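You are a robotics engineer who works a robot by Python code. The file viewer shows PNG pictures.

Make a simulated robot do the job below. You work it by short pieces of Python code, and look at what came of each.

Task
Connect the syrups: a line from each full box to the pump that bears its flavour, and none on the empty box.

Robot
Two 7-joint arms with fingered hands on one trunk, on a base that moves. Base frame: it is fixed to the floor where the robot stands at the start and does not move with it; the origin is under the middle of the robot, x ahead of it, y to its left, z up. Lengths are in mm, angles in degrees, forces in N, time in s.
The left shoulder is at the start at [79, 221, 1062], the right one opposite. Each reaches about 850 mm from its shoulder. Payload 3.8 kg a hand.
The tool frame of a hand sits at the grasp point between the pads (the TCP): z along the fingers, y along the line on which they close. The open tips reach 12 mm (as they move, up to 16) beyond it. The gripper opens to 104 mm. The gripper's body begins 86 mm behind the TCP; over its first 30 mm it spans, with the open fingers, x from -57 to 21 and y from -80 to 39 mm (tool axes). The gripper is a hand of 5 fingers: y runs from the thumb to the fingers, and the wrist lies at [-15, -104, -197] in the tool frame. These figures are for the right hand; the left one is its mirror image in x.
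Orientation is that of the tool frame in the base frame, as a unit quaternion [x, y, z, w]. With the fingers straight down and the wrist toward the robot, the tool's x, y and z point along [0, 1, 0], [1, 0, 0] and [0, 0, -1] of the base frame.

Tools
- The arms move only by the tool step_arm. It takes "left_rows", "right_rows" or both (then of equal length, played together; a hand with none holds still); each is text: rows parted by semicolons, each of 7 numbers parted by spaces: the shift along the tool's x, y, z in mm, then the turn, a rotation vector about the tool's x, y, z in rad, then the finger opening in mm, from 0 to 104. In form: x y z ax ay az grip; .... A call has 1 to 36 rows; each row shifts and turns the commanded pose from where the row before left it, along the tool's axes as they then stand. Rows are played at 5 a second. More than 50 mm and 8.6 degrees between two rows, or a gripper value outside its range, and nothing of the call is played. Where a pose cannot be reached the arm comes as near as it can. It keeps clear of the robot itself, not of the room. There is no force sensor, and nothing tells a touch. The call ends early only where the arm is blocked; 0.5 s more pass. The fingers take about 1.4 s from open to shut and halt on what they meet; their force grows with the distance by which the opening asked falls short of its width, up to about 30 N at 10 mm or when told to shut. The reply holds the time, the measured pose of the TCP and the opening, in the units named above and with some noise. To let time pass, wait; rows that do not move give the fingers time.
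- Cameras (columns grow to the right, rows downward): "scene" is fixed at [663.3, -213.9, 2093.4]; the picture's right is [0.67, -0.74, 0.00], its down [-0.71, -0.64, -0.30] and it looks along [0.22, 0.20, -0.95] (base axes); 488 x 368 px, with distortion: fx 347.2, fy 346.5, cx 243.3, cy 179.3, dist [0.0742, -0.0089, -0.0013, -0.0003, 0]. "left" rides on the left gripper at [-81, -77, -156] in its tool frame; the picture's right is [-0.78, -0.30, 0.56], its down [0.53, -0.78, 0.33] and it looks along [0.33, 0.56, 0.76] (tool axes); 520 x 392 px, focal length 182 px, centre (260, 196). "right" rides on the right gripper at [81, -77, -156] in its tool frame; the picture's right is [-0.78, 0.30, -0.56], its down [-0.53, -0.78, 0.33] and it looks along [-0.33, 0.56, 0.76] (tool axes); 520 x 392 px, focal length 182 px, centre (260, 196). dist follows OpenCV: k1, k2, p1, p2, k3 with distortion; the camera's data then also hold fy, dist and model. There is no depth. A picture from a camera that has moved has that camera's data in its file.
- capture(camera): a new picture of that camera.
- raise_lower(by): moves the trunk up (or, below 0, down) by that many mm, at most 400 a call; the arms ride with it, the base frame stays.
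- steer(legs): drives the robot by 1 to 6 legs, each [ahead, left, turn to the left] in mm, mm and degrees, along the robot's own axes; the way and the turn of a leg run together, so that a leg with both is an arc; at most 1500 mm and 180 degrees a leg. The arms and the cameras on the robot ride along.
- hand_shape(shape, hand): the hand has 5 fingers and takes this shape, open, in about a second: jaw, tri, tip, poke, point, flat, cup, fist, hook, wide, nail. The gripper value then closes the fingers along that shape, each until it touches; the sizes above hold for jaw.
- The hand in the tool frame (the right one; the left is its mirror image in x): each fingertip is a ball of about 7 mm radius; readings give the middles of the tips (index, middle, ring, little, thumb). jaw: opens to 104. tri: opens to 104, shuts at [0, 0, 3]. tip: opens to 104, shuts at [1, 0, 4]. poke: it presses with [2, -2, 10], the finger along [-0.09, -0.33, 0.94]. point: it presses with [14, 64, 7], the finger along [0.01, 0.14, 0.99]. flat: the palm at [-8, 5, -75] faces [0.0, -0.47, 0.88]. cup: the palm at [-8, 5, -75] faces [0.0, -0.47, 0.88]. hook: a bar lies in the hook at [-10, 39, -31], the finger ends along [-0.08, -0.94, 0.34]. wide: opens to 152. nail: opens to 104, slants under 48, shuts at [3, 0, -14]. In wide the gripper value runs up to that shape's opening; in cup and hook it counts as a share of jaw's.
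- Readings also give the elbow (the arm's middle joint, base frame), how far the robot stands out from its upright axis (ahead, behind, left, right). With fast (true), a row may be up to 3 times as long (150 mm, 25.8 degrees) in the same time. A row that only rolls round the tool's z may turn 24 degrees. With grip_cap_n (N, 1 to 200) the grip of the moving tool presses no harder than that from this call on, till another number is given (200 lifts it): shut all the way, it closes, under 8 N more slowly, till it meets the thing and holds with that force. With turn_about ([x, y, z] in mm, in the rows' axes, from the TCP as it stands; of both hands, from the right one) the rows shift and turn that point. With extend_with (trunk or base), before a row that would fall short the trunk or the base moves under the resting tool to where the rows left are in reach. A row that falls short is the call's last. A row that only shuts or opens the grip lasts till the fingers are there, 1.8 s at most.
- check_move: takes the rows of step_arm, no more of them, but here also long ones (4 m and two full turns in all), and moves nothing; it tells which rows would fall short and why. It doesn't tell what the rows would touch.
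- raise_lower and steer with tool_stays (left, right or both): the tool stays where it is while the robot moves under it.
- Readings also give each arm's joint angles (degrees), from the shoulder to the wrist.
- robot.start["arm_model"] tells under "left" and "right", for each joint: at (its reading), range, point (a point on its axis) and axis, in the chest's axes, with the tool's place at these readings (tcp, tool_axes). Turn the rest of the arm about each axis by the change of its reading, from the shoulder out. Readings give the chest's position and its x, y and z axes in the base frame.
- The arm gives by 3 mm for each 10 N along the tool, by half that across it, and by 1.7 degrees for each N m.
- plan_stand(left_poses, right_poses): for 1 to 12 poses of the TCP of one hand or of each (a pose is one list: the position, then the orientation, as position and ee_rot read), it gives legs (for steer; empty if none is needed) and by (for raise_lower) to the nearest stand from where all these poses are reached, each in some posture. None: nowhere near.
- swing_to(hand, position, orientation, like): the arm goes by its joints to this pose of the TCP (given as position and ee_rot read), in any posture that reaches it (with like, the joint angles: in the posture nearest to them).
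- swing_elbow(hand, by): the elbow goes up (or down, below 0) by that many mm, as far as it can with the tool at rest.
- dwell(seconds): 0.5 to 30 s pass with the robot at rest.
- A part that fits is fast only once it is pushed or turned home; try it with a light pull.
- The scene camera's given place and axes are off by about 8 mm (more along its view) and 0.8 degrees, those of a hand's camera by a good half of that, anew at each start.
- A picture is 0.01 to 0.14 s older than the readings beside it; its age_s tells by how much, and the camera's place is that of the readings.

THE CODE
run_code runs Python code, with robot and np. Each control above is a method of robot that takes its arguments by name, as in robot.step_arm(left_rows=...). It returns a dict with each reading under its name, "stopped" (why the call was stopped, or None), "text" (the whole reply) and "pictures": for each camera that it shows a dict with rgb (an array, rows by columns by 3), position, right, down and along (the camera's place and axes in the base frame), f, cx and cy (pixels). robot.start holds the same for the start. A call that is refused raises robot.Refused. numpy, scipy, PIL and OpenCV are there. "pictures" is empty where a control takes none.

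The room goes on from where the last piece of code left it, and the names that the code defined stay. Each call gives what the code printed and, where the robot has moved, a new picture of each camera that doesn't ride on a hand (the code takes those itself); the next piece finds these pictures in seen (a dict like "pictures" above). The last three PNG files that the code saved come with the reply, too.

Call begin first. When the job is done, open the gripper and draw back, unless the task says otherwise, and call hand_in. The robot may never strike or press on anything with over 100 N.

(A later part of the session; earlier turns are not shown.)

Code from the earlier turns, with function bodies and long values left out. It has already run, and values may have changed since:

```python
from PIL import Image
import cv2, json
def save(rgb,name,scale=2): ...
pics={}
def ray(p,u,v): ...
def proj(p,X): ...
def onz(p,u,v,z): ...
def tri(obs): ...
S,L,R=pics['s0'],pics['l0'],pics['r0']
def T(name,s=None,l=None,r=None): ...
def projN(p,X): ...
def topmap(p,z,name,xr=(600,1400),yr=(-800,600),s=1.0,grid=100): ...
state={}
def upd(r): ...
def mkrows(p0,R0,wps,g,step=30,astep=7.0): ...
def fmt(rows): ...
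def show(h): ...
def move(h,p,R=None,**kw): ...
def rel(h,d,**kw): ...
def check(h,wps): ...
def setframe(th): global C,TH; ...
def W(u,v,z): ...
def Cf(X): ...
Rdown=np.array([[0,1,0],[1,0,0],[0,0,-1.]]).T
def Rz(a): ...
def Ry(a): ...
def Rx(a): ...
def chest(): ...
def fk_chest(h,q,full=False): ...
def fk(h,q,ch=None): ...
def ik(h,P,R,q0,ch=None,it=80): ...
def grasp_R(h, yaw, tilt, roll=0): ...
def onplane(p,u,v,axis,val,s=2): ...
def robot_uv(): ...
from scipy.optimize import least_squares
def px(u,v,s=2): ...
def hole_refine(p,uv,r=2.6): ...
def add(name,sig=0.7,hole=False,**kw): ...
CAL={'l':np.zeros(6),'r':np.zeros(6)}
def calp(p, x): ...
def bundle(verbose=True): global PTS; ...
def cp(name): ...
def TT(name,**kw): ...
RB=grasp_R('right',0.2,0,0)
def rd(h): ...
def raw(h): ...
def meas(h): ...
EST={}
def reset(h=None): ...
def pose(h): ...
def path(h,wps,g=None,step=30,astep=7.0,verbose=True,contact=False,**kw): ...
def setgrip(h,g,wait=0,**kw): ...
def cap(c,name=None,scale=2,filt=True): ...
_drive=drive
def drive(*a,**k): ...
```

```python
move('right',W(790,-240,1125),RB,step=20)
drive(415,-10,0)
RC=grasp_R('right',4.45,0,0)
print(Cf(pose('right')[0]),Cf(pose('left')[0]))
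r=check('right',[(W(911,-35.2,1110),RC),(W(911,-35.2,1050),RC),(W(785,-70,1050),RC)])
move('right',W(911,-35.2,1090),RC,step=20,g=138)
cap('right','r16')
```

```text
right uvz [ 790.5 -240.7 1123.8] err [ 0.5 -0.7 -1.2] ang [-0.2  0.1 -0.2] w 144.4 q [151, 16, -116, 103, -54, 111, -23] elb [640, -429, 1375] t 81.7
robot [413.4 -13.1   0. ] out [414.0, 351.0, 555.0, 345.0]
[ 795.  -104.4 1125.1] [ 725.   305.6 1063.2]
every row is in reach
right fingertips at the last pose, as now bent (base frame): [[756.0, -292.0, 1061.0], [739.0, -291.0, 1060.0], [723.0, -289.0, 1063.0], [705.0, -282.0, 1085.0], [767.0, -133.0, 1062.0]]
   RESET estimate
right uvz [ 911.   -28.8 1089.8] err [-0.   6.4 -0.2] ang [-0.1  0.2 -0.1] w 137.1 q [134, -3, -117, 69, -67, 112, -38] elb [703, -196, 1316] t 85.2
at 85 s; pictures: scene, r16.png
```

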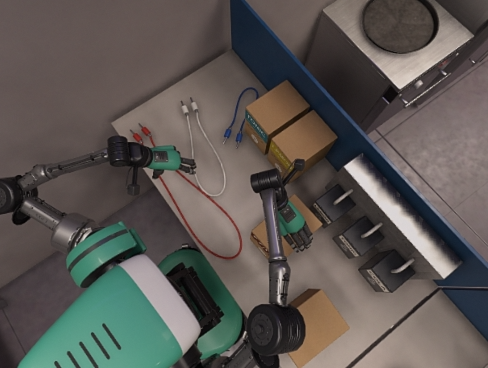

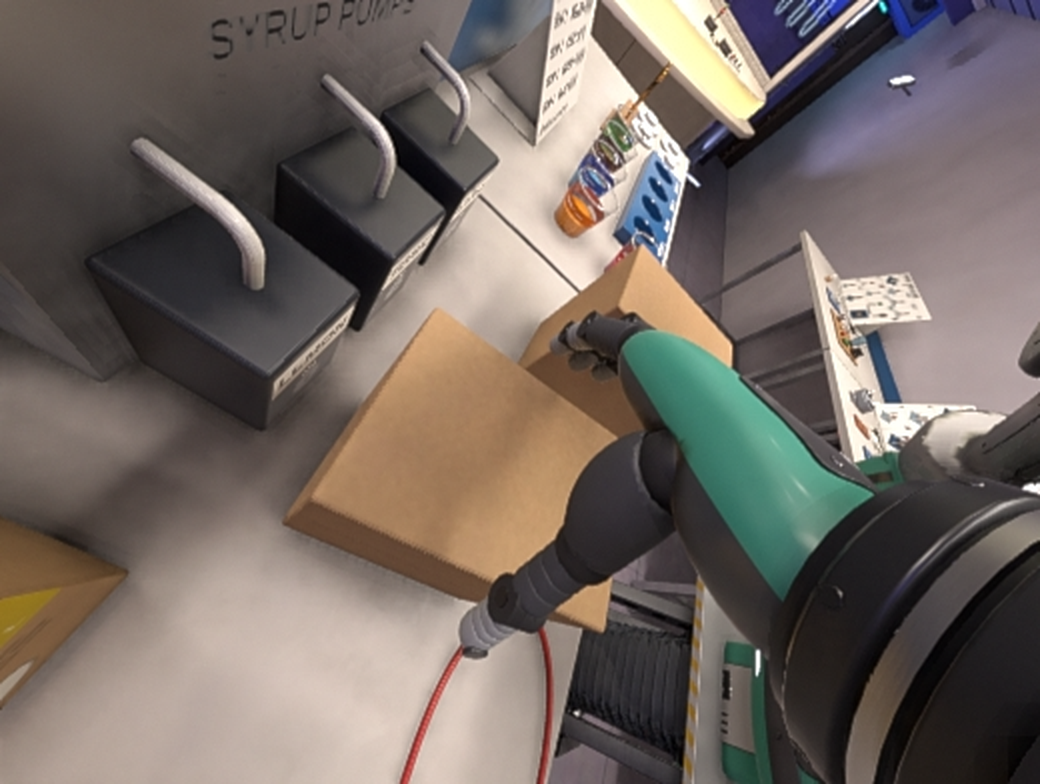

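```python
def drive(*a,**k):
    r=_drive(*a,**k); upd(robot.dwell(seconds=1.0)); reset(); return r
move('right',W(911,-35.2,1075),RC,step=10)
move('right',W(911,-35.2,1049),RC,step=8,contact=True)
setgrip('right',100,wait=3,grip_cap_n=200)
cap('right','r17')
move('right',W(891,-40,1050),RC,step=4,contact=True)
cap('right','r18'); cap('left','l13')
```

```text
right uvz [ 910.5  -36.9 1076. ] err [-0.5 -1.7  1. ] ang [-0.1  0.1 -0.1] w 137.1 q [134, -1, -117, 72, -68, 110, -36] elb [705, -204, 1314] t 86.0
right uvz [ 910.9  -35.9 1051.7] err [-0.1 -0.7  2.7] ang [ 0.4 -0.4 -0.2] w 137.1 q [132, -1, -118, 74, -69, 107, -34] elb [709, -208, 1301] t 87.2
right width 126.4 tips [[6.5, 70.3, -4.1], [-11.0, 66.2, -0.1], [-27.3, 67.4, -3.3], [-42.2, 59.8, -21.5], [1.8, -74.2, -6.3]]
right uvz [ 895.1  -38.5 1053.9] err [4.1 1.5 3.9] ang [-0.3 -0.   0.2] w 125.0 q [133, 1, -117, 79, -68, 108, -32] elb [708, -218, 1311] t 90.4
at 90 s; pictures: scene, r17.png, r18.png, l13.png
```

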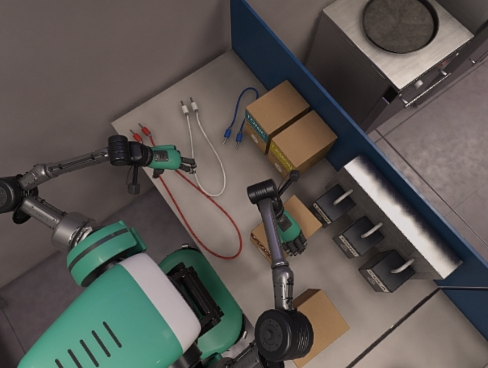

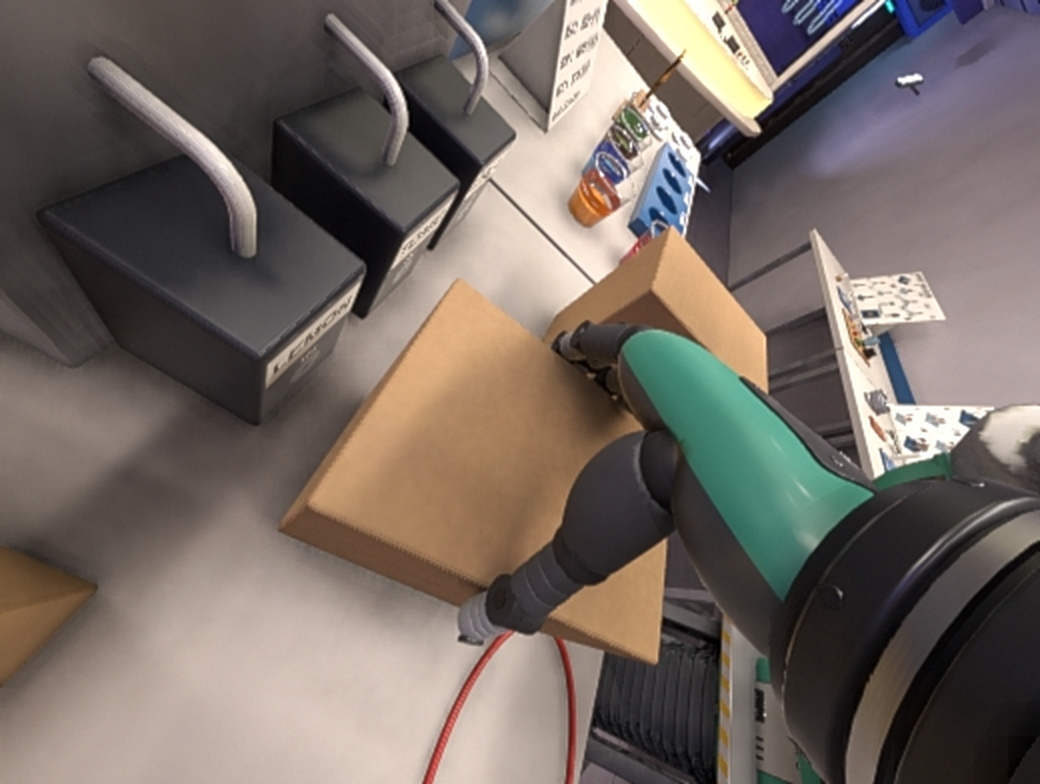

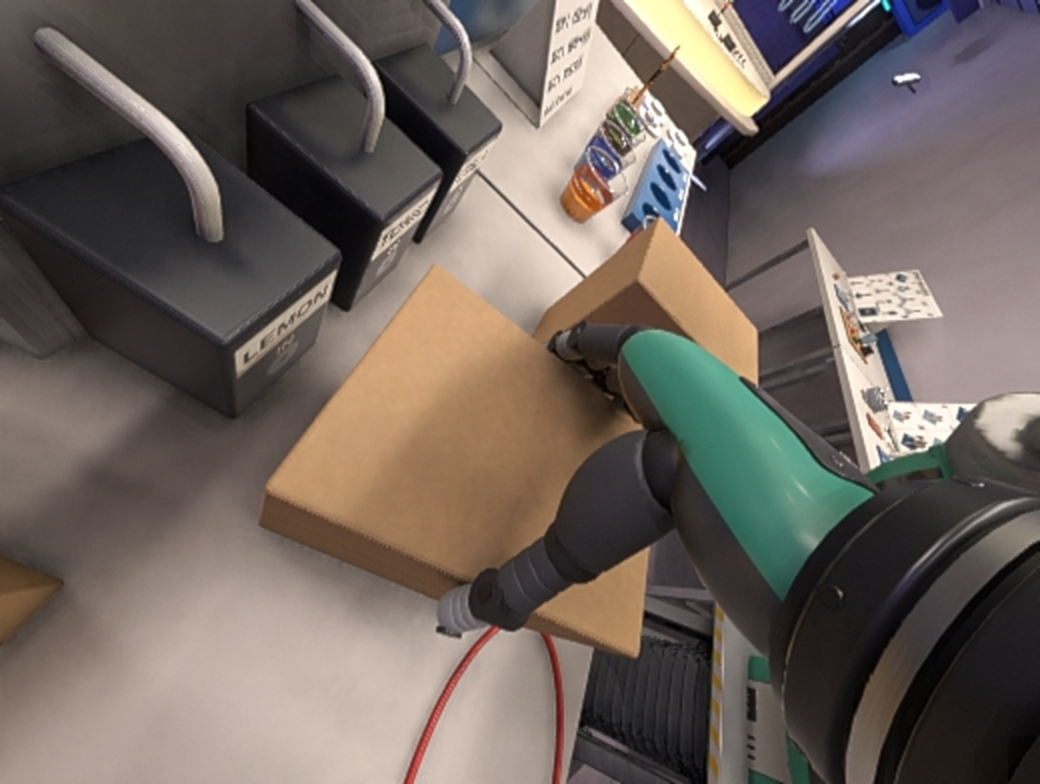

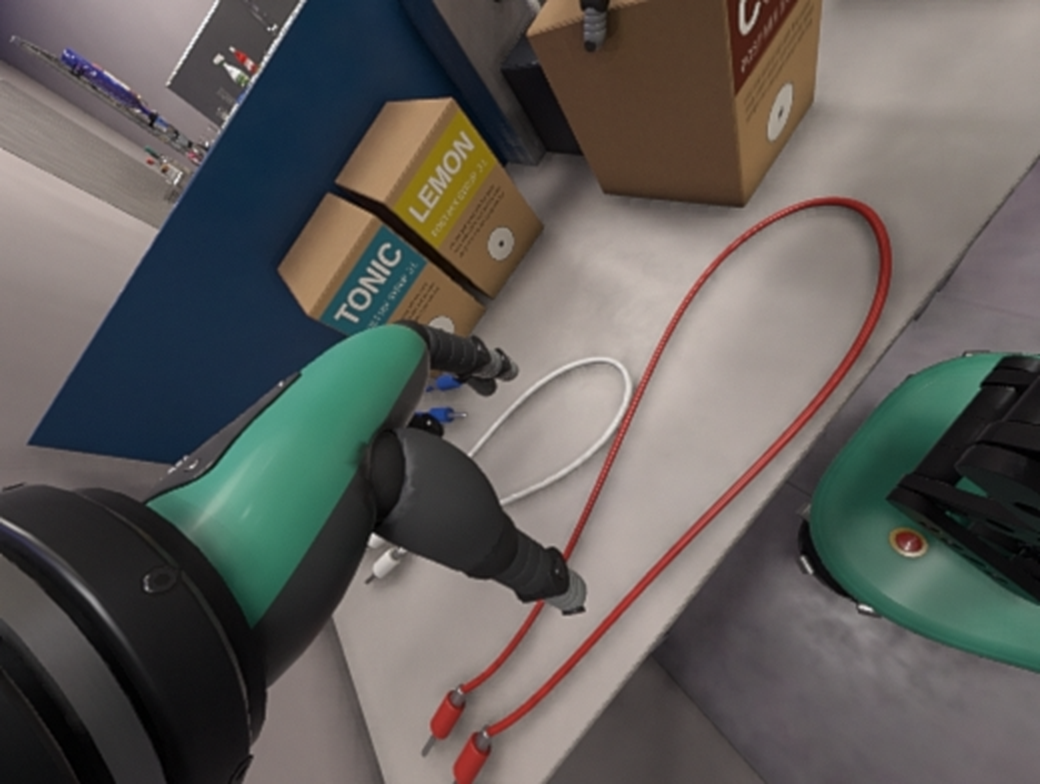

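```python
def OP(name,u,v,axis,val): 
    return onplane(cp(name),u,v,axis,val,3 if name[0]=='s' else 2)
print('r16',OP('r16',436,308,2,1066),OP('r16',308,501,2,1066),OP('r16',604,631,2,1066), 'bot',OP('r16',283,523,2,880))
print('r17',OP('r17',457,278,2,1066),OP('r17',306,504,2,1066),OP('r17',656,664,2,1066), 'bot',OP('r17',278,529,2,880))
print('r18',OP('r18',436,264,2,1066),OP('r18',265,489,2,1066),OP('r18',638,658,2,1066), 'bot',OP('r18',259,524,2,880))
print(state['right_fingertips'])
move('right',W(895,-38,1053),RC,step=4,contact=True,g=140)
setgrip('right',140,wait=1)
move('right',W(895,-38,1095),RC,step=15)
cap('right','r19'); cap('left','l14')
```

```text
r16 [ 993.6  -89.  1066. ] [ 984.7   33.  1066. ] [ 811.3   18.5 1066. ] bot [983.9  30.9 880. ]
r17 [ 993.6  -84.5 1066. ] [ 984.8   33.9 1066. ] [ 815.9   21.9 1066. ] bot [984.4  32.9 880. ]
r18 [ 992.1  -91.3 1066. ] [ 983.9   30.4 1066. ] [ 810.9   18.5 1066. ] bot [983.5  29.7 880. ]
[[9.4, 69.0, -3.5], [-11.0, 66.2, -0.1], [-25.7, 65.9, -2.5], [-40.0, 59.7, -19.6], [10.9, -73.3, -6.9]]
right uvz [ 894.7  -40.5 1054.1] err [-0.3 -2.5  1.1] ang [ 0.1 -0.1  0. ] w 138.5 q [133, 1, -117, 79, -68, 108, -32] elb [709, -217, 1312] t 91.3
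right width 143.2 tips [[6.0, 76.2, -7.8], [-11.6, 77.0, -8.2], [-27.2, 77.1, -11.9], [-44.4, 73.3, -33.3], [-4.1, -80.8, -13.3]]
right uvz [ 895.1  -39.3 1095.5] err [ 0.1 -1.3  0.5] ang [ 0.1 -0.1  0.2] w 141.0 q [136, 1, -115, 76, -67, 112, -35] elb [701, -214, 1323] t 93.2
at 93 s; pictures: scene, r19.png, l14.png
```

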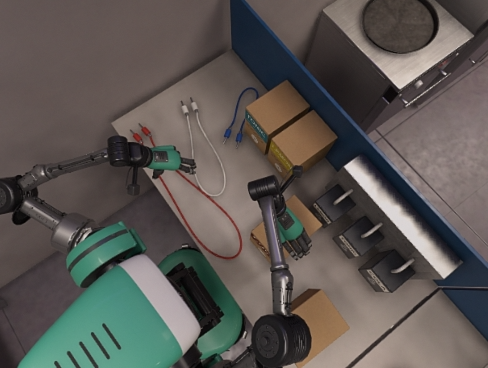

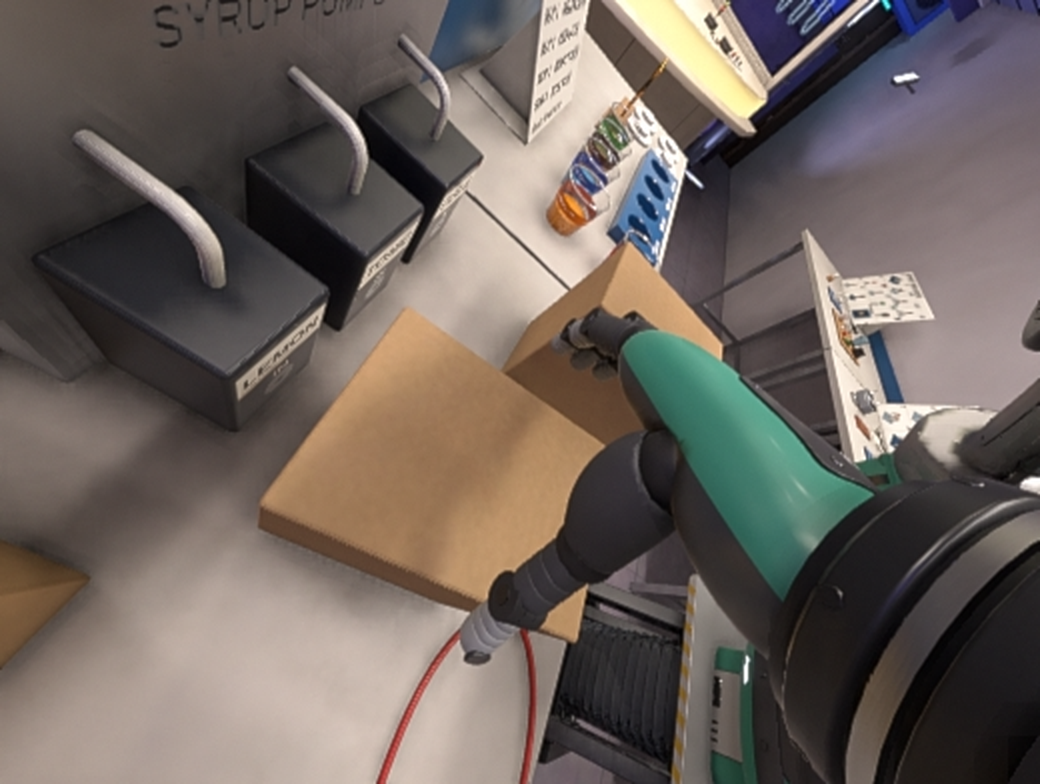

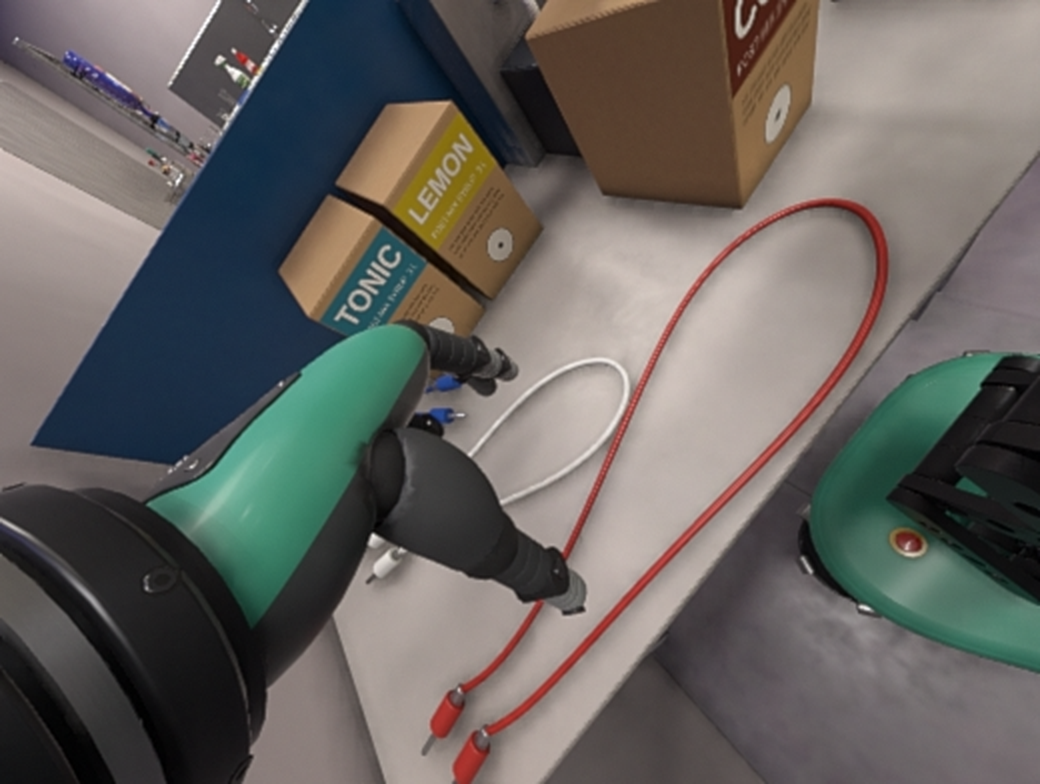

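```python
for pit in (35,40,45,50):
    R=C@Rz(4.45)@Ry(pit)@Rdown
    for P in (W(955,-20,1110),W(955,-20,1030),W(820,-30,1030)):
        q,ep,ea,el=ik('right',P,R,state['right_joint angles']); print(pit,Cf(P),q.round(),round(ep,1),round(ea,1),Cf(el))
R=C@Rz(4.45)@Ry(40)@Rdown
r=check('right',[(W(900,-30,1140),RC),(W(955,-20,1140),R),(W(955,-20,1030),R),(W(820,-30,1030),R)])
print(Cf(state['chest position']),state['trunk travel left (down, up)'])
```

```text
35 [ 955.  -20. 1110.] [ 120.    6.  -97.   49.  -72.   99. -141.] 0.0 0.0 [ 733.8 -234.9 1259.7]
35 [ 955.  -20. 1030.] [ 112.   10.  -97.   59.  -77.   92. -136.] 0.0 0.0 [ 744.5 -257.4 1222.7]
35 [ 820.  -30. 1030.] [ 118.   27.  -97.  100.  -74.   89. -113.] 0.0 0.0 [ 716.4 -344.3 1245.5]
40 [ 955.  -20. 1110.] [ 118.    0.  -97.   38.  -70.  104. -146.] 0.0 0.0 [ 735.3 -207.7 1252.1]
40 [ 955.  -20. 1030.] [ 111.    6.  -97.   50.  -74.   96. -141.] 0.0 0.0 [ 746.7 -236.  1217.3]
40 [ 820.  -30. 1030.] [ 118.   26.  -98.   96.  -70.   91. -116.] 0.0 0.0 [ 720.7 -335.9 1242.9]
45 [ 955.  -20. 1110.] [ 116.   -9.  -95.   19.  -73.  111. -154.] 0.0 0.0 [ 731.1 -159.2 1237.6]
45 [ 955.  -20. 1030.] [ 110.    0.  -97.   39.  -73.  101. -146.] 0.0 0.0 [ 747.2 -208.8 1209.4]
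45 [ 820.  -30. 1030.] [ 117.   24.  -99.   91.  -66.   93. -119.] 0.0 0.0 [ 725.1 -326.8 1239.8]
50 [ 955.  -20. 1110.] [ 115.   -9.  -95.   20.  -71.  113. -154.] 9.1 2.1 [ 732.6 -161.8 1235.1]
50 [ 955.  -20. 1030.] [ 107.   -9.  -95.   20.  -75.  108. -154.] 0.0 0.0 [ 741.1 -160.9 1196.1]
50 [ 820.  -30. 1030.] [ 116.   22.  -99.   86.  -62.   95. -121.] 0.0 0.0 [ 729.4 -317.1 1236.2]
every row is in reach
right fingertips at the last pose, as now bent (base frame): [[864.0, -186.0, 988.0], [862.0, -203.0, 987.0], [863.0, -219.0, 990.0], [872.0, -237.0, 1009.0], [746.0, -179.0, 1087.0]]
[ 421.8  -13.2 1158.4] [-230.0, 226.0]
at 93 s; pictures: scene
```

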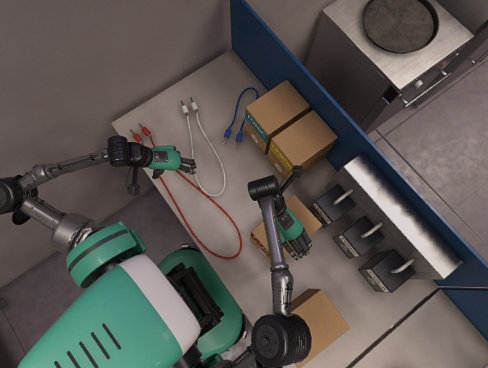

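```python
RH=C@Rz(4.45)@Ry(40)@Rdown
path('right',[(W(890,-30,1135),RC),(W(900,-25,1140),C@Rz(4.45)@Ry(10)@Rdown),(W(955,-19,1128),RH)],g=120)
path('left',[(W(850,260,1080),C@Rz(-45)@Ry(-15)@Rdown)])
def tips(h):
    p,R=pose(h); return np.array([Cf(p+R@np.array(t)) for t in state[h+'_fingertips']])
print(tips('right'))
move('right',W(955,-19,1080),RH,step=12)
cap('right','r20'); cap('left','l15')
```

```text
right uvz [ 953.5  -20.6 1126.8] err [-1.5 -1.6 -1.2] ang [ 0.3 -0.1  0.4] w 119.2 q [121, -1, -101, 36, -65, 104, -147] elb [732, -203, 1267] t 97.8
left uvz [ 851.   263.5 1078.3] err [ 1.   3.5 -1.7] ang [0.  0.2 0. ] w 102.0 q [94, 97, -70, 123, 116, -54, -22] elb [455, 499, 1162] t 99.4
[[1006.    -9.5 1086.6]
 [1007.8  -26.4 1086.1]
 [1011.9  -41.2 1088. ]
 [1023.6  -57.  1105.3]
 [ 904.7  -23.9 1174.3]]
right uvz [ 954.   -20.3 1080.9] err [-1.  -1.3  0.9] ang [ 0.2 -0.2 -0.2] w 119.2 q [118, 3, -102, 45, -66, 99, -143] elb [738, -224, 1249] t 100.6
at 101 s; pictures: scene, r20.png, l15.png
```

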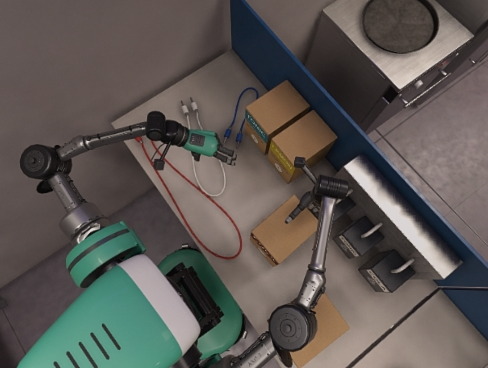

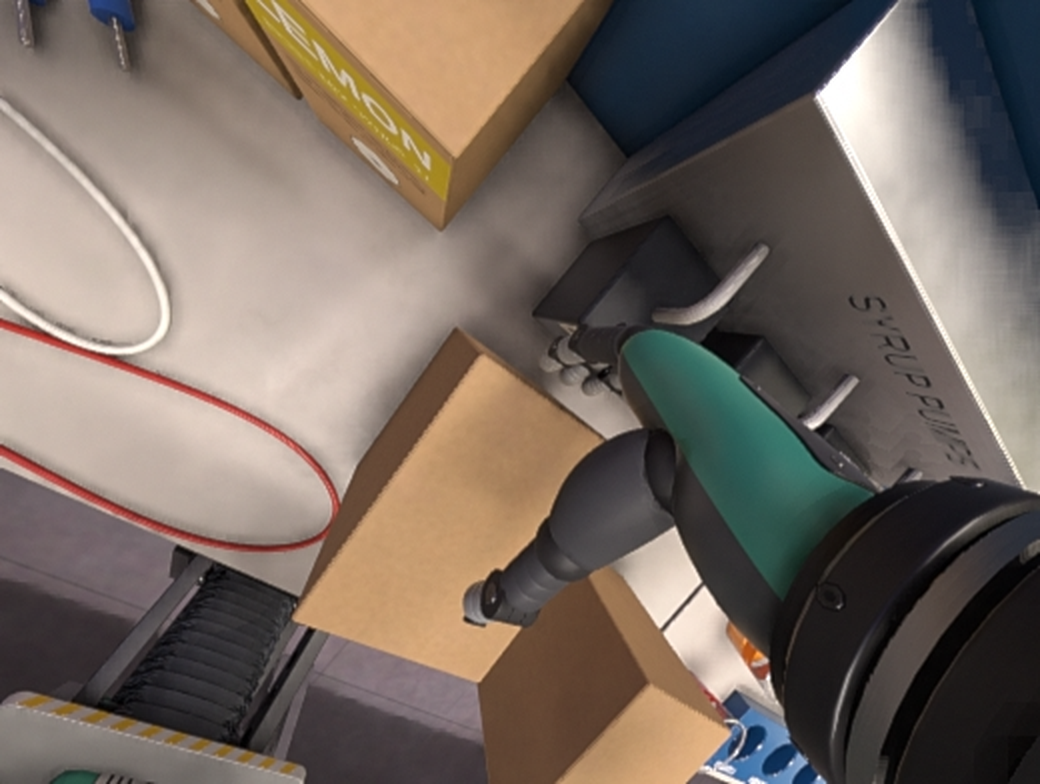

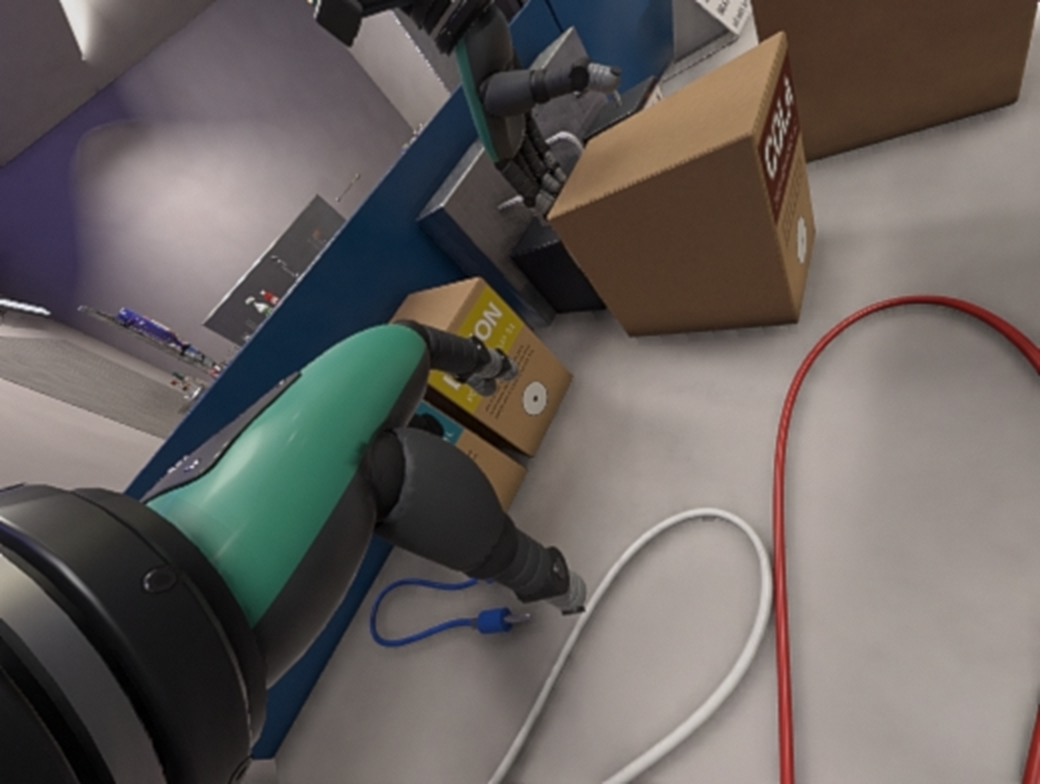

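```python
move('right',W(953,-19,1035),RH,step=10)
print(tips('right'))
cap('left','l16')
move('right',W(922,-22,1035),RH,step=4,contact=True)
print(tips('right'),state['right_fingertips'])
cap('right','r21'); cap('left','l17')
```

```text
right uvz [ 952.9  -19.7 1034.7] err [-0.1 -0.7 -0.3] ang [-0.2  0.2 -0.1] w 119.2 q [116, 5, -106, 50, -66, 94, -142] elb [745, -233, 1237] t 102.0
[[1004.5   -9.5  993.8]
 [1006.1  -26.4  993.4]
 [1010.2  -41.2  995.3]
 [1021.8  -57.  1012.7]
 [ 903.3  -23.  1081.8]]
right uvz [ 929.6  -23.7 1035.9] err [ 7.6 -1.7  0.9] ang [ 0.  -1.5 -0.1] w 122.1 q [118, 12, -105, 65, -66, 90, -135] elb [735, -271, 1248] t 104.1
[[ 977.7  -10.7  992.4]
 [ 978.1  -28.8  991.2]
 [ 979.8  -44.2  994.5]
 [ 991.   -59.7 1012.8]
 [ 872.3  -26.  1081.8]] [[6.9, 70.6, -3.6], [-11.1, 70.6, -2.0], [-26.6, 68.9, -4.9], [-42.9, 64.7, -25.3], [-0.1, -68.3, -3.8]]
at 105 s; pictures: scene, l16.png, r21.png, l17.png
```

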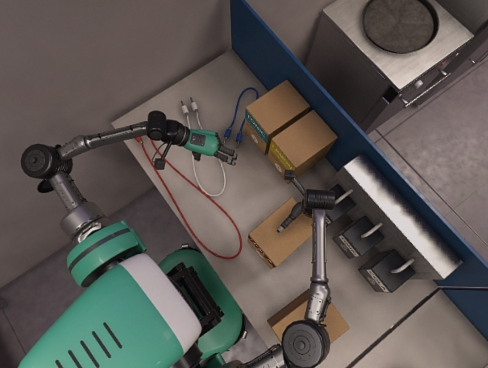

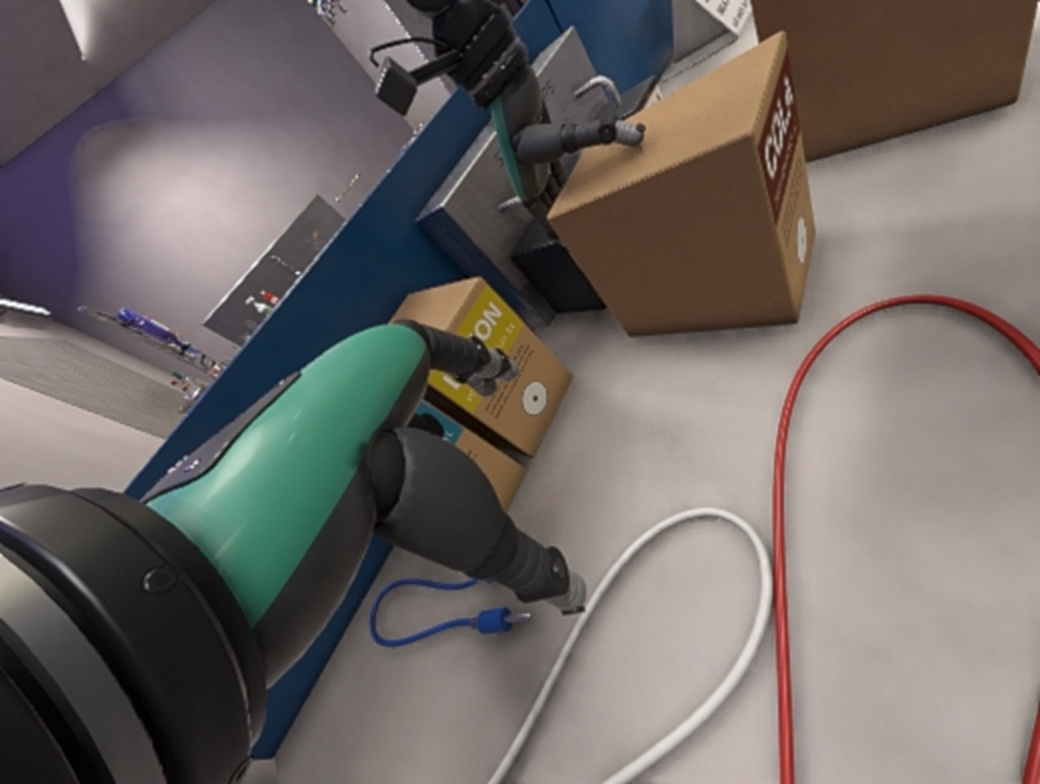

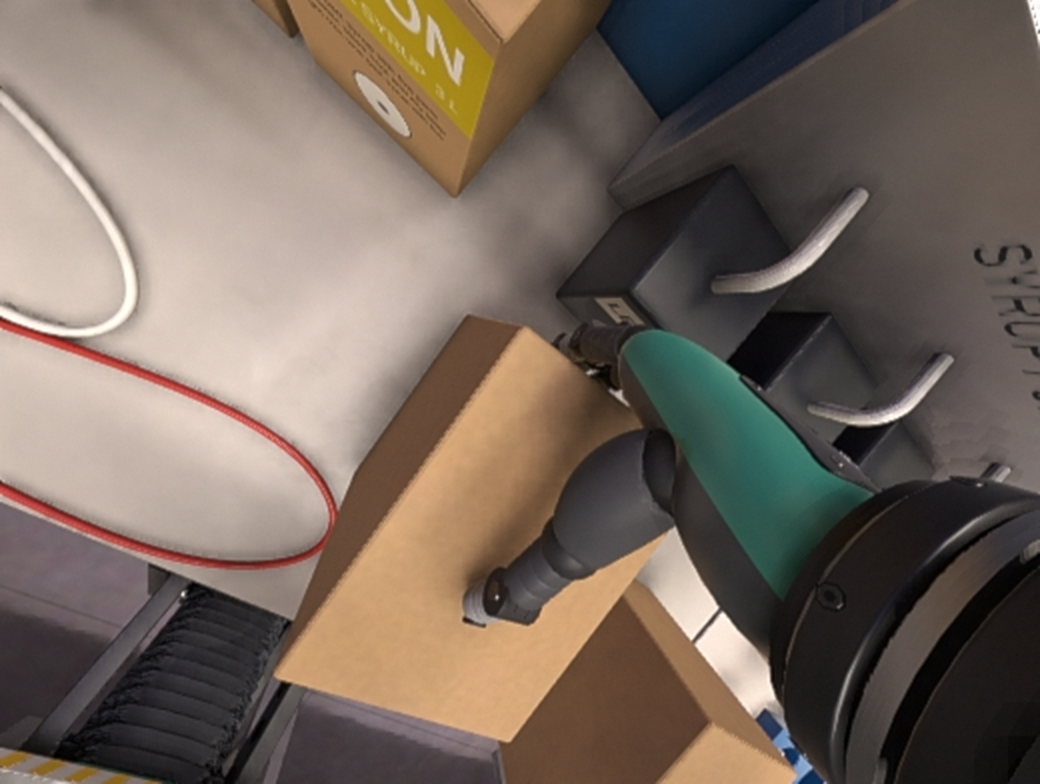

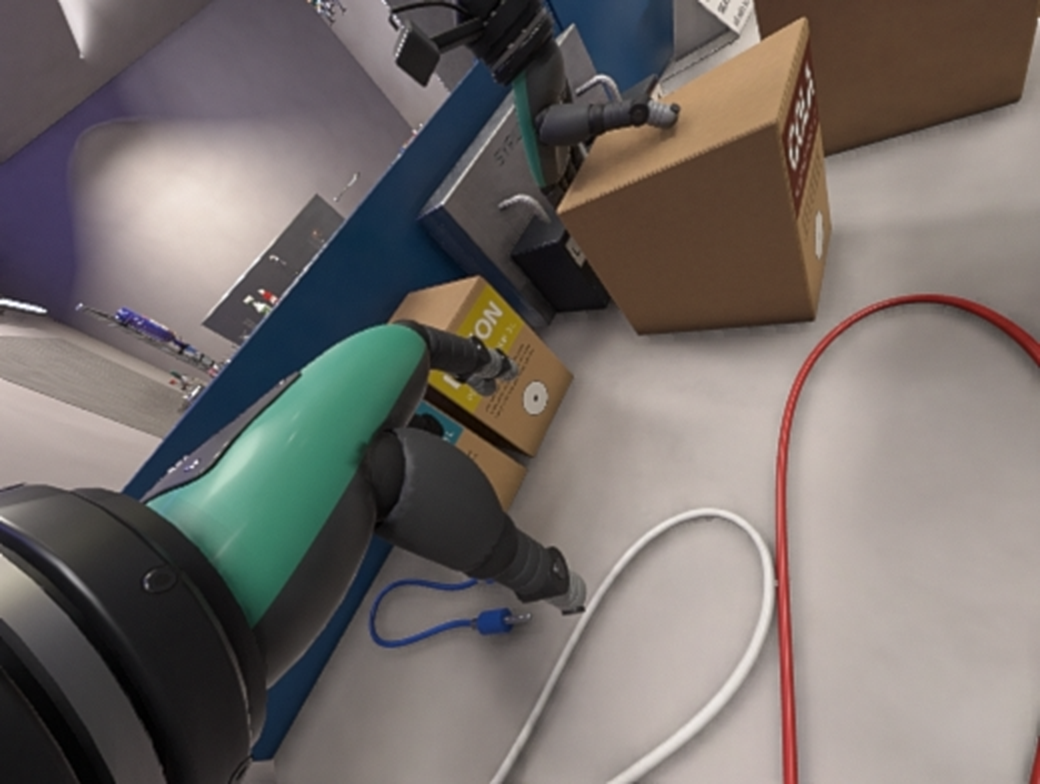

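```python
move('right',W(862,-34,1035),RH,step=6,contact=True)
cap('right','r22'); cap('left','l18')
```

```text
right uvz [ 870.8  -36.9 1035.6] err [ 8.8 -2.9  0.6] ang [ 0.1 -1.3 -0.1] w 119.6 q [121, 22, -104, 85, -67, 88, -125] elb [722, -317, 1258] t 107.2
at 107 s; pictures: scene, r22.png, l18.png
```

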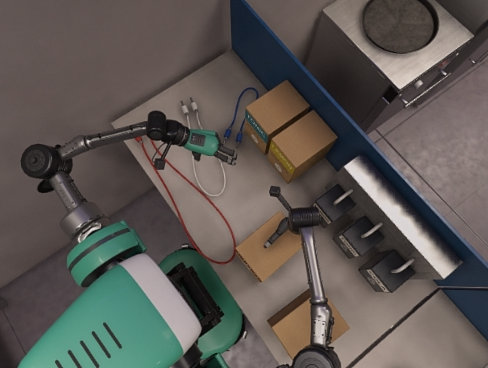

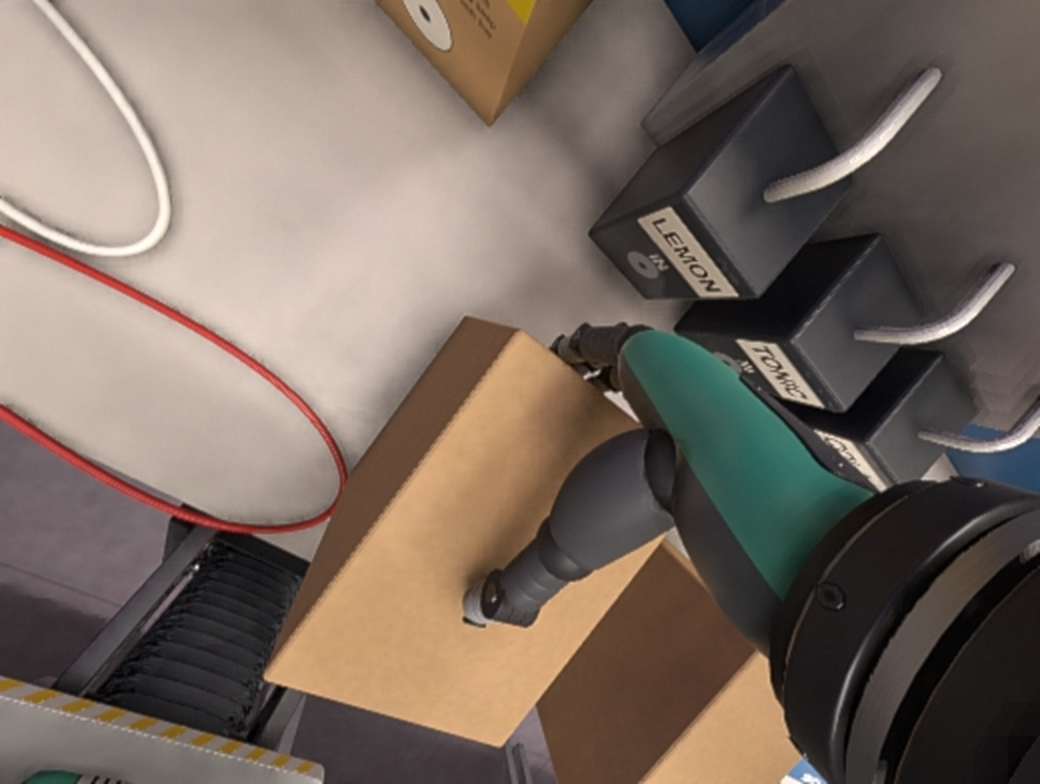

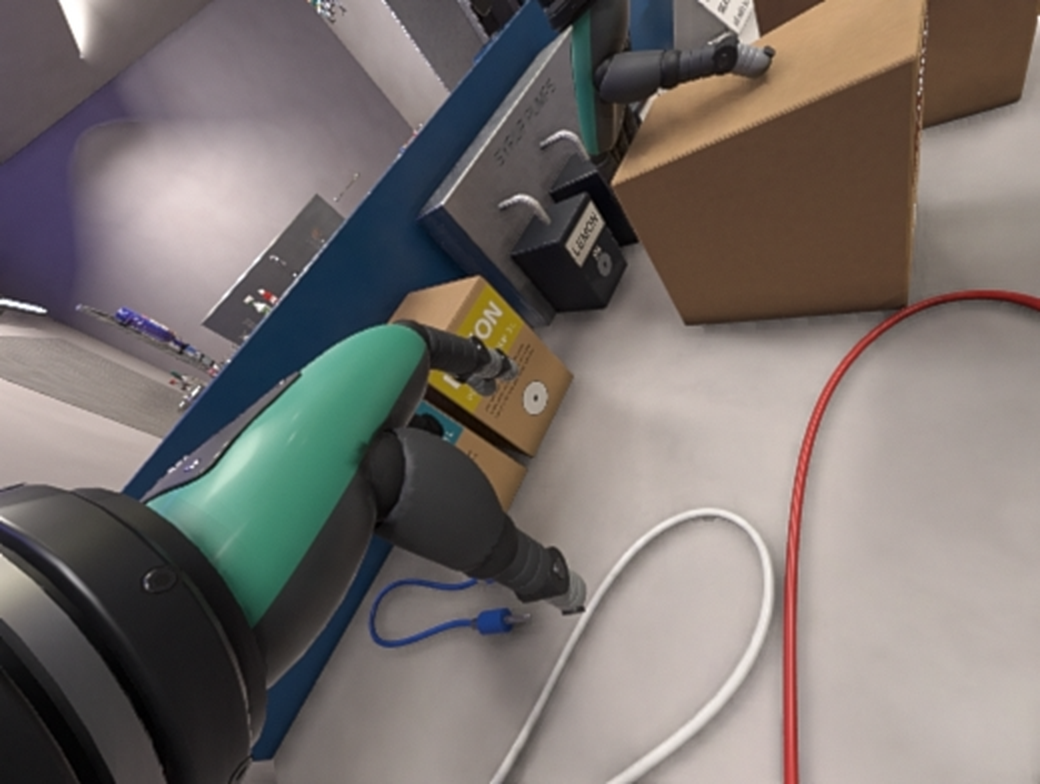

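```python
def cmap(p,z,name,ur=(580,1260),vr=(-480,720),s=1.1,grid=100):
    us=np.arange(ur[1],ur[0],-1/s); vs=np.arange(vr[1],vr[0],-1/s)
    VV,UU=np.meshgrid(vs,us)
    P=np.stack([UU,VV,np.full_like(UU,z)],-1)@C.T
    u,v=projN(p,P)
    im=cv2.remap(np.ascontiguousarray(p['rgb']).astype(np.uint8),u.astype(np.float32),v.astype(np.float32),cv2.INTER_CUBIC)
    if grid:
        ov=im.copy()
        for x in range(int(np.ceil(ur[0]/grid)*grid),int(ur[1])+1,grid):
            r=int(round((ur[1]-x)*s)); cv2.line(ov,(0,r),(im.shape[1],r),(0,255,255),1)
            for I in (im,ov): cv2.putText(I,str(x),(2,r-2),0,0.45,(255,255,0),1)
        for y in range(int(np.ceil(vr[0]/grid)*grid),int(vr[1])+1,grid):
            c=int(round((vr[1]-y)*s)); cv2.line(ov,(c,0),(c,im.shape[0]),(0,255,255),1)
            for I in (im,ov): cv2.putText(I,str(y),(c+2,12),0,0.45,(255,255,0),1)
        im=cv2.addWeighted(im,0.7,ov,0.3,0)
    Image.fromarray(im).save(name)
# calibrate the scene camera on known points
sobs=[(W(1041.4,298.2,922.6),(764,417)),(W(1041.5,158.3,922.6),(835,502)),(W(993.5,-90.8,1066),(968,673)),(W(985.3,32.7,1066),(884,584)),(W(812.5,18.5,1066),(752,697)),(W(821,-103.5,1066),(840,792)),(W(974.3,-124.9,1066),(978,713)),(W(974.1,-247,1066),(1061,818)),(W(801,-247.8,1066),(921,932)),(W(800.6,-125.3,1066),(828,828)),(W(1044.5,359.3,1066),(737,322))]
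f=lambda x: np.r_[np.concatenate([(proj(calp(S,x),X)-px(*uv,3))/0.7 for X,uv in sobs]),x/np.array([8,8,12,.8,.8,.8])]
s=least_squares(f,np.zeros(6),loss='soft_l1'); CAL['s']=s.x; print(s.x,f(s.x)[:-6].reshape(-1,2)*0.7)
def cp(name): return calp(pics[name],CAL[name[0]])
def smap(z=884,name='smap.png',**k):
    cap('scene','snow',0); cmap(cp('snow'),z,name,**k)
smap()
cmap(cp('l18'),883,'lm.png',ur=(580,1100),vr=(-200,500),s=1.5,grid=50)
cmap(cp('r22'),883,'rm.png',ur=(580,1100),vr=(-200,500),s=1.5,grid=50)
```

```text
[ 4.9 -2.  -1.8 -0.3  0.2 -0.3] [[-0.2 -0. ]
 [-0.1  0.6]
 [-0.   0.4]
 [-0.6 -0.5]
 [ 1.2 -0.8]
 [-0.1 -0.2]
 [-0.7  0.3]
 [ 0.1  0.2]
 [ 0.1  1.3]
 [ 3.1 -1.4]
 [-0.1 -0.2]]
at 107 s; pictures: smap.png, lm.png, rm.png
```

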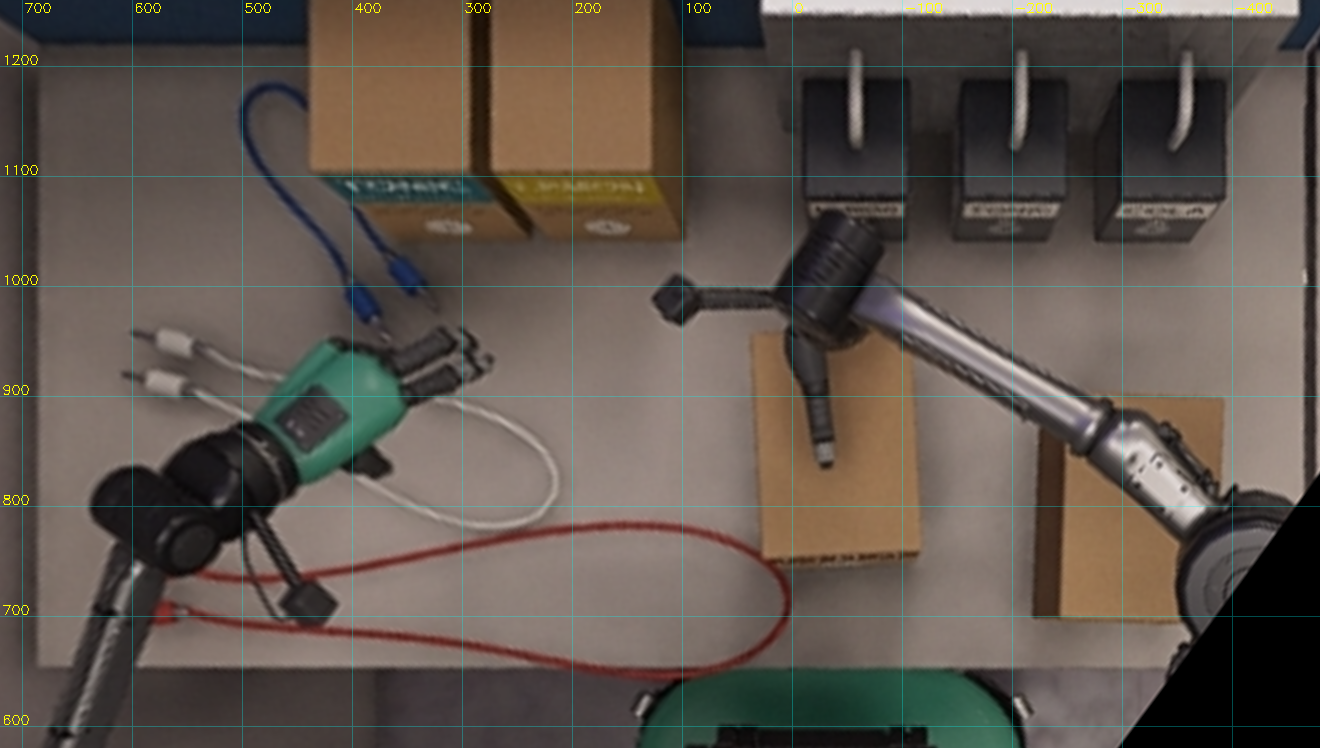

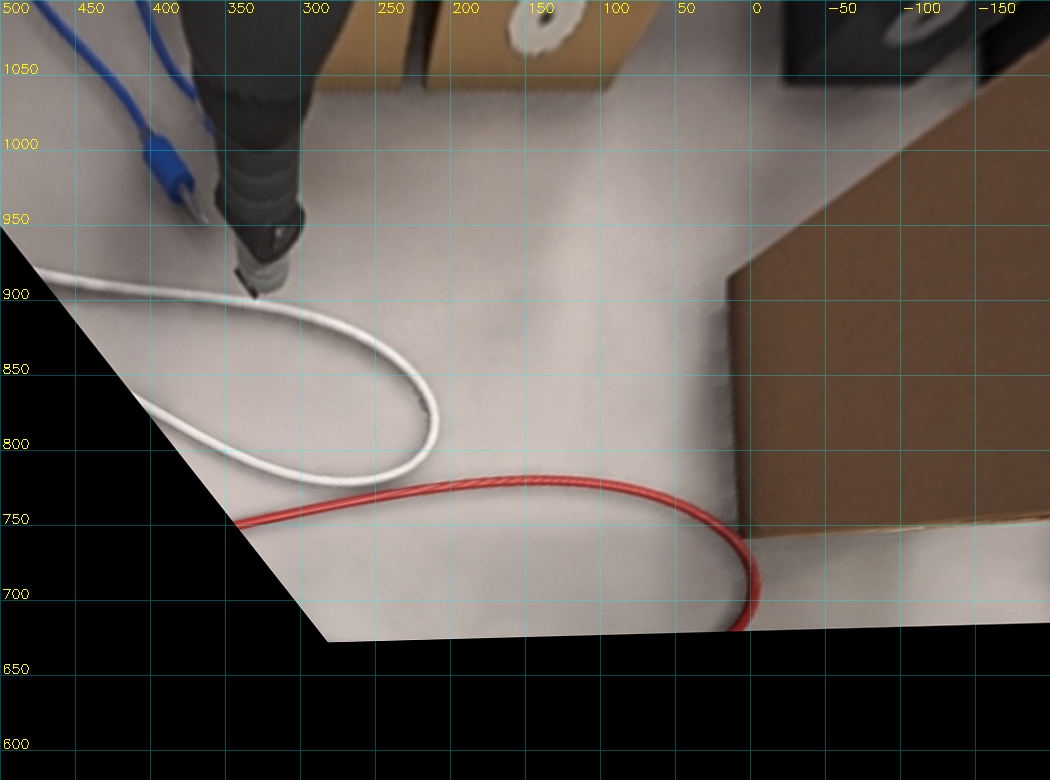

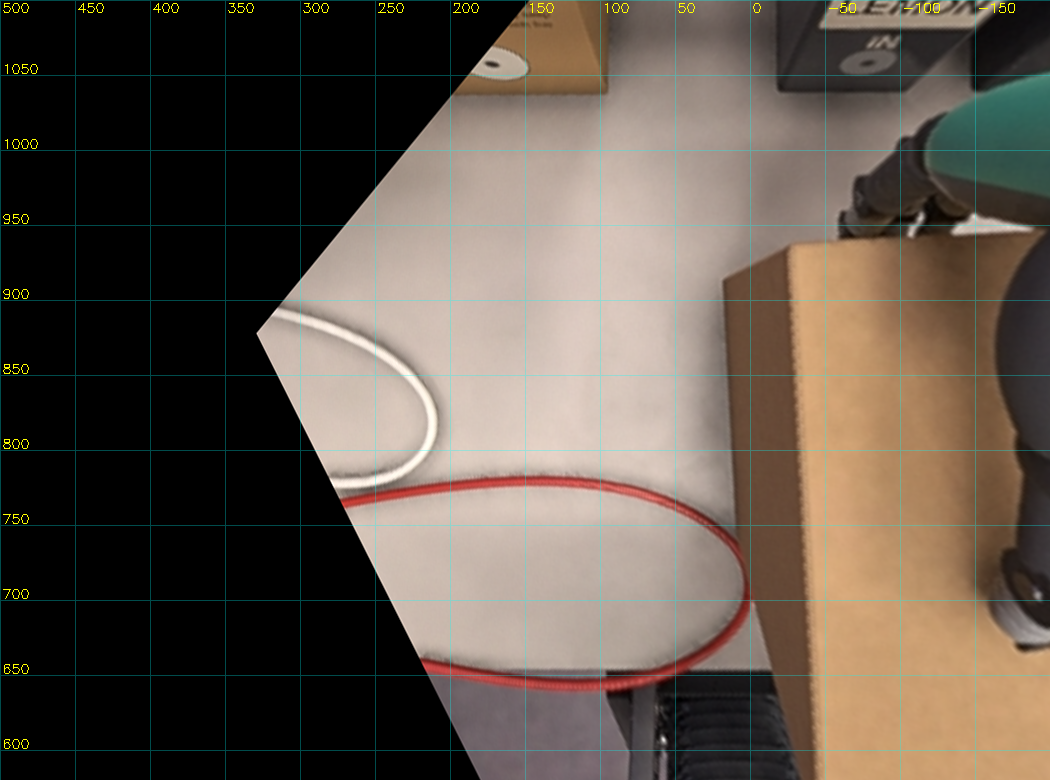

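```python
RL=C@Rz(0)@Rdown
for pit in (0,-15):
  for P in (W(779,180,950),W(779,180,890),W(815,200,890)):
    q,ep,ea,el=ik('left',P,C@Ry(pit)@Rdown,state['left_joint angles']); print(pit,Cf(P),q.round(),round(ep,1),round(ea,1),Cf(el))
r=check('left',[(W(800,200,1000),RL),(W(779,180,950),RL),(W(779,180,890),RL),(W(815,200,890),RL)])
```

```text
0 [779. 180. 950.] [ 77.  83. -70. 143.  53. -79.  72.] 66.3 9.6 [ 526.1  494.7 1139.5]
0 [779. 180. 890.] [ 65.  81. -75. 143.  37. -74.  76.] 55.4 7.4 [ 529.5  492.4 1120.5]
0 [815. 200. 890.] [ 67.  81. -74. 143.  41. -70.  70.] 0.0 0.0 [ 534.4  491.3 1120.7]
-15 [779. 180. 950.] [ 72. 103. -77. 143.  27. -67.  82.] 204.0 25.1 [ 432.3  499.2 1175.1]
-15 [779. 180. 890.] [ 57.  90. -81. 143.   7. -69.  88.] 130.9 15.8 [ 490.6  500.1 1136.9]
-15 [815. 200. 890.] [ 59.  87. -78. 143.  13. -64.  84.] 59.6 7.1 [ 504.9  497.8 1128.7]
left hand would fall short: row 2, 3, 4, 5 (row 2: joint 4 at its end (1 is at the shoulder); short by 25.0 mm and 10.0 degrees; another posture of the arm reaches the last pose; with extend_with the robot looks for a place from which the rows are in reach)
left fingertips at the last pose, as now bent (base frame): [[893.0, 26.0, 887.0], [897.0, 42.0, 886.0], [834.0, 71.0, 945.0], [836.0, 81.0, 951.0], [779.0, 56.0, 888.0]]
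at 107 s; pictures: scene
```

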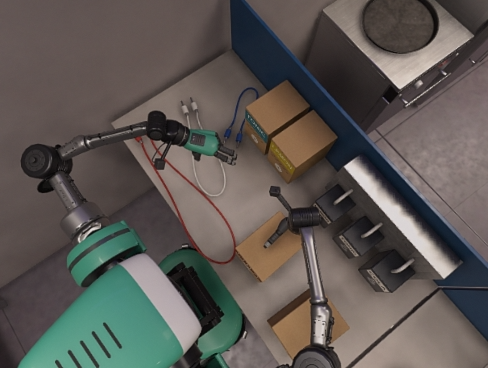

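```python
move('right',W(885,-34,1038),RH,step=6,contact=True)
drive(345,-13,0,tool_stays='right')
print(Cf(pose('right')[0]),Cf(pose('left')[0]))
r=check('left',[(W(800,200,1020),RL),(W(779,180,950),RL),(W(779,180,890),RL),(W(815,200,890),RL)])
if 'every row' in r['text']:
    path('left',[(W(800,210,1030),RL),(W(779,180,925),RL)],g=30)
    cap('left','l19')
    cmap(cp('l19'),883,'lm.png',ur=(680,900),vr=(0,300),s=3,grid=20)
    print(tips('left'))
```

```text
right uvz [ 885.3  -37.9 1038.4] err [ 0.3 -3.9  0.4] ang [-0.2 -0.  -0.1] w 118.7 q [120, 19, -104, 78, -66, 90, -128] elb [727, -305, 1254] t 108.6
robot [347.7 -15.3  -0.2] out [642.0, 339.0, 580.0, 330.0]
[ 888.7  -38.2 1038.7] [ 784.9  263.8 1078.7]
every row is in reach
left fingertips at the last pose, as now bent (base frame): [[894.0, 25.0, 886.0], [898.0, 41.0, 885.0], [835.0, 70.0, 944.0], [837.0, 80.0, 950.0], [779.0, 55.0, 887.0]]
left uvz [778.  179.  924.8] err [-1.  -1.  -0.2] ang [ 0.1 -0.1 -0.1] w 28.6 q [80, 73, -78, 138, 49, -76, 69] elb [508, 479, 1123] t 114.7
[[800.8 171.6 920.9]
 [800.7 189.5 921.4]
 [771.2 204.6 980.2]
 [769.8 215.7 986.2]
 [755.4 179.3 921.8]]
at 115 s; pictures: scene, l19.png, lm.png
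```

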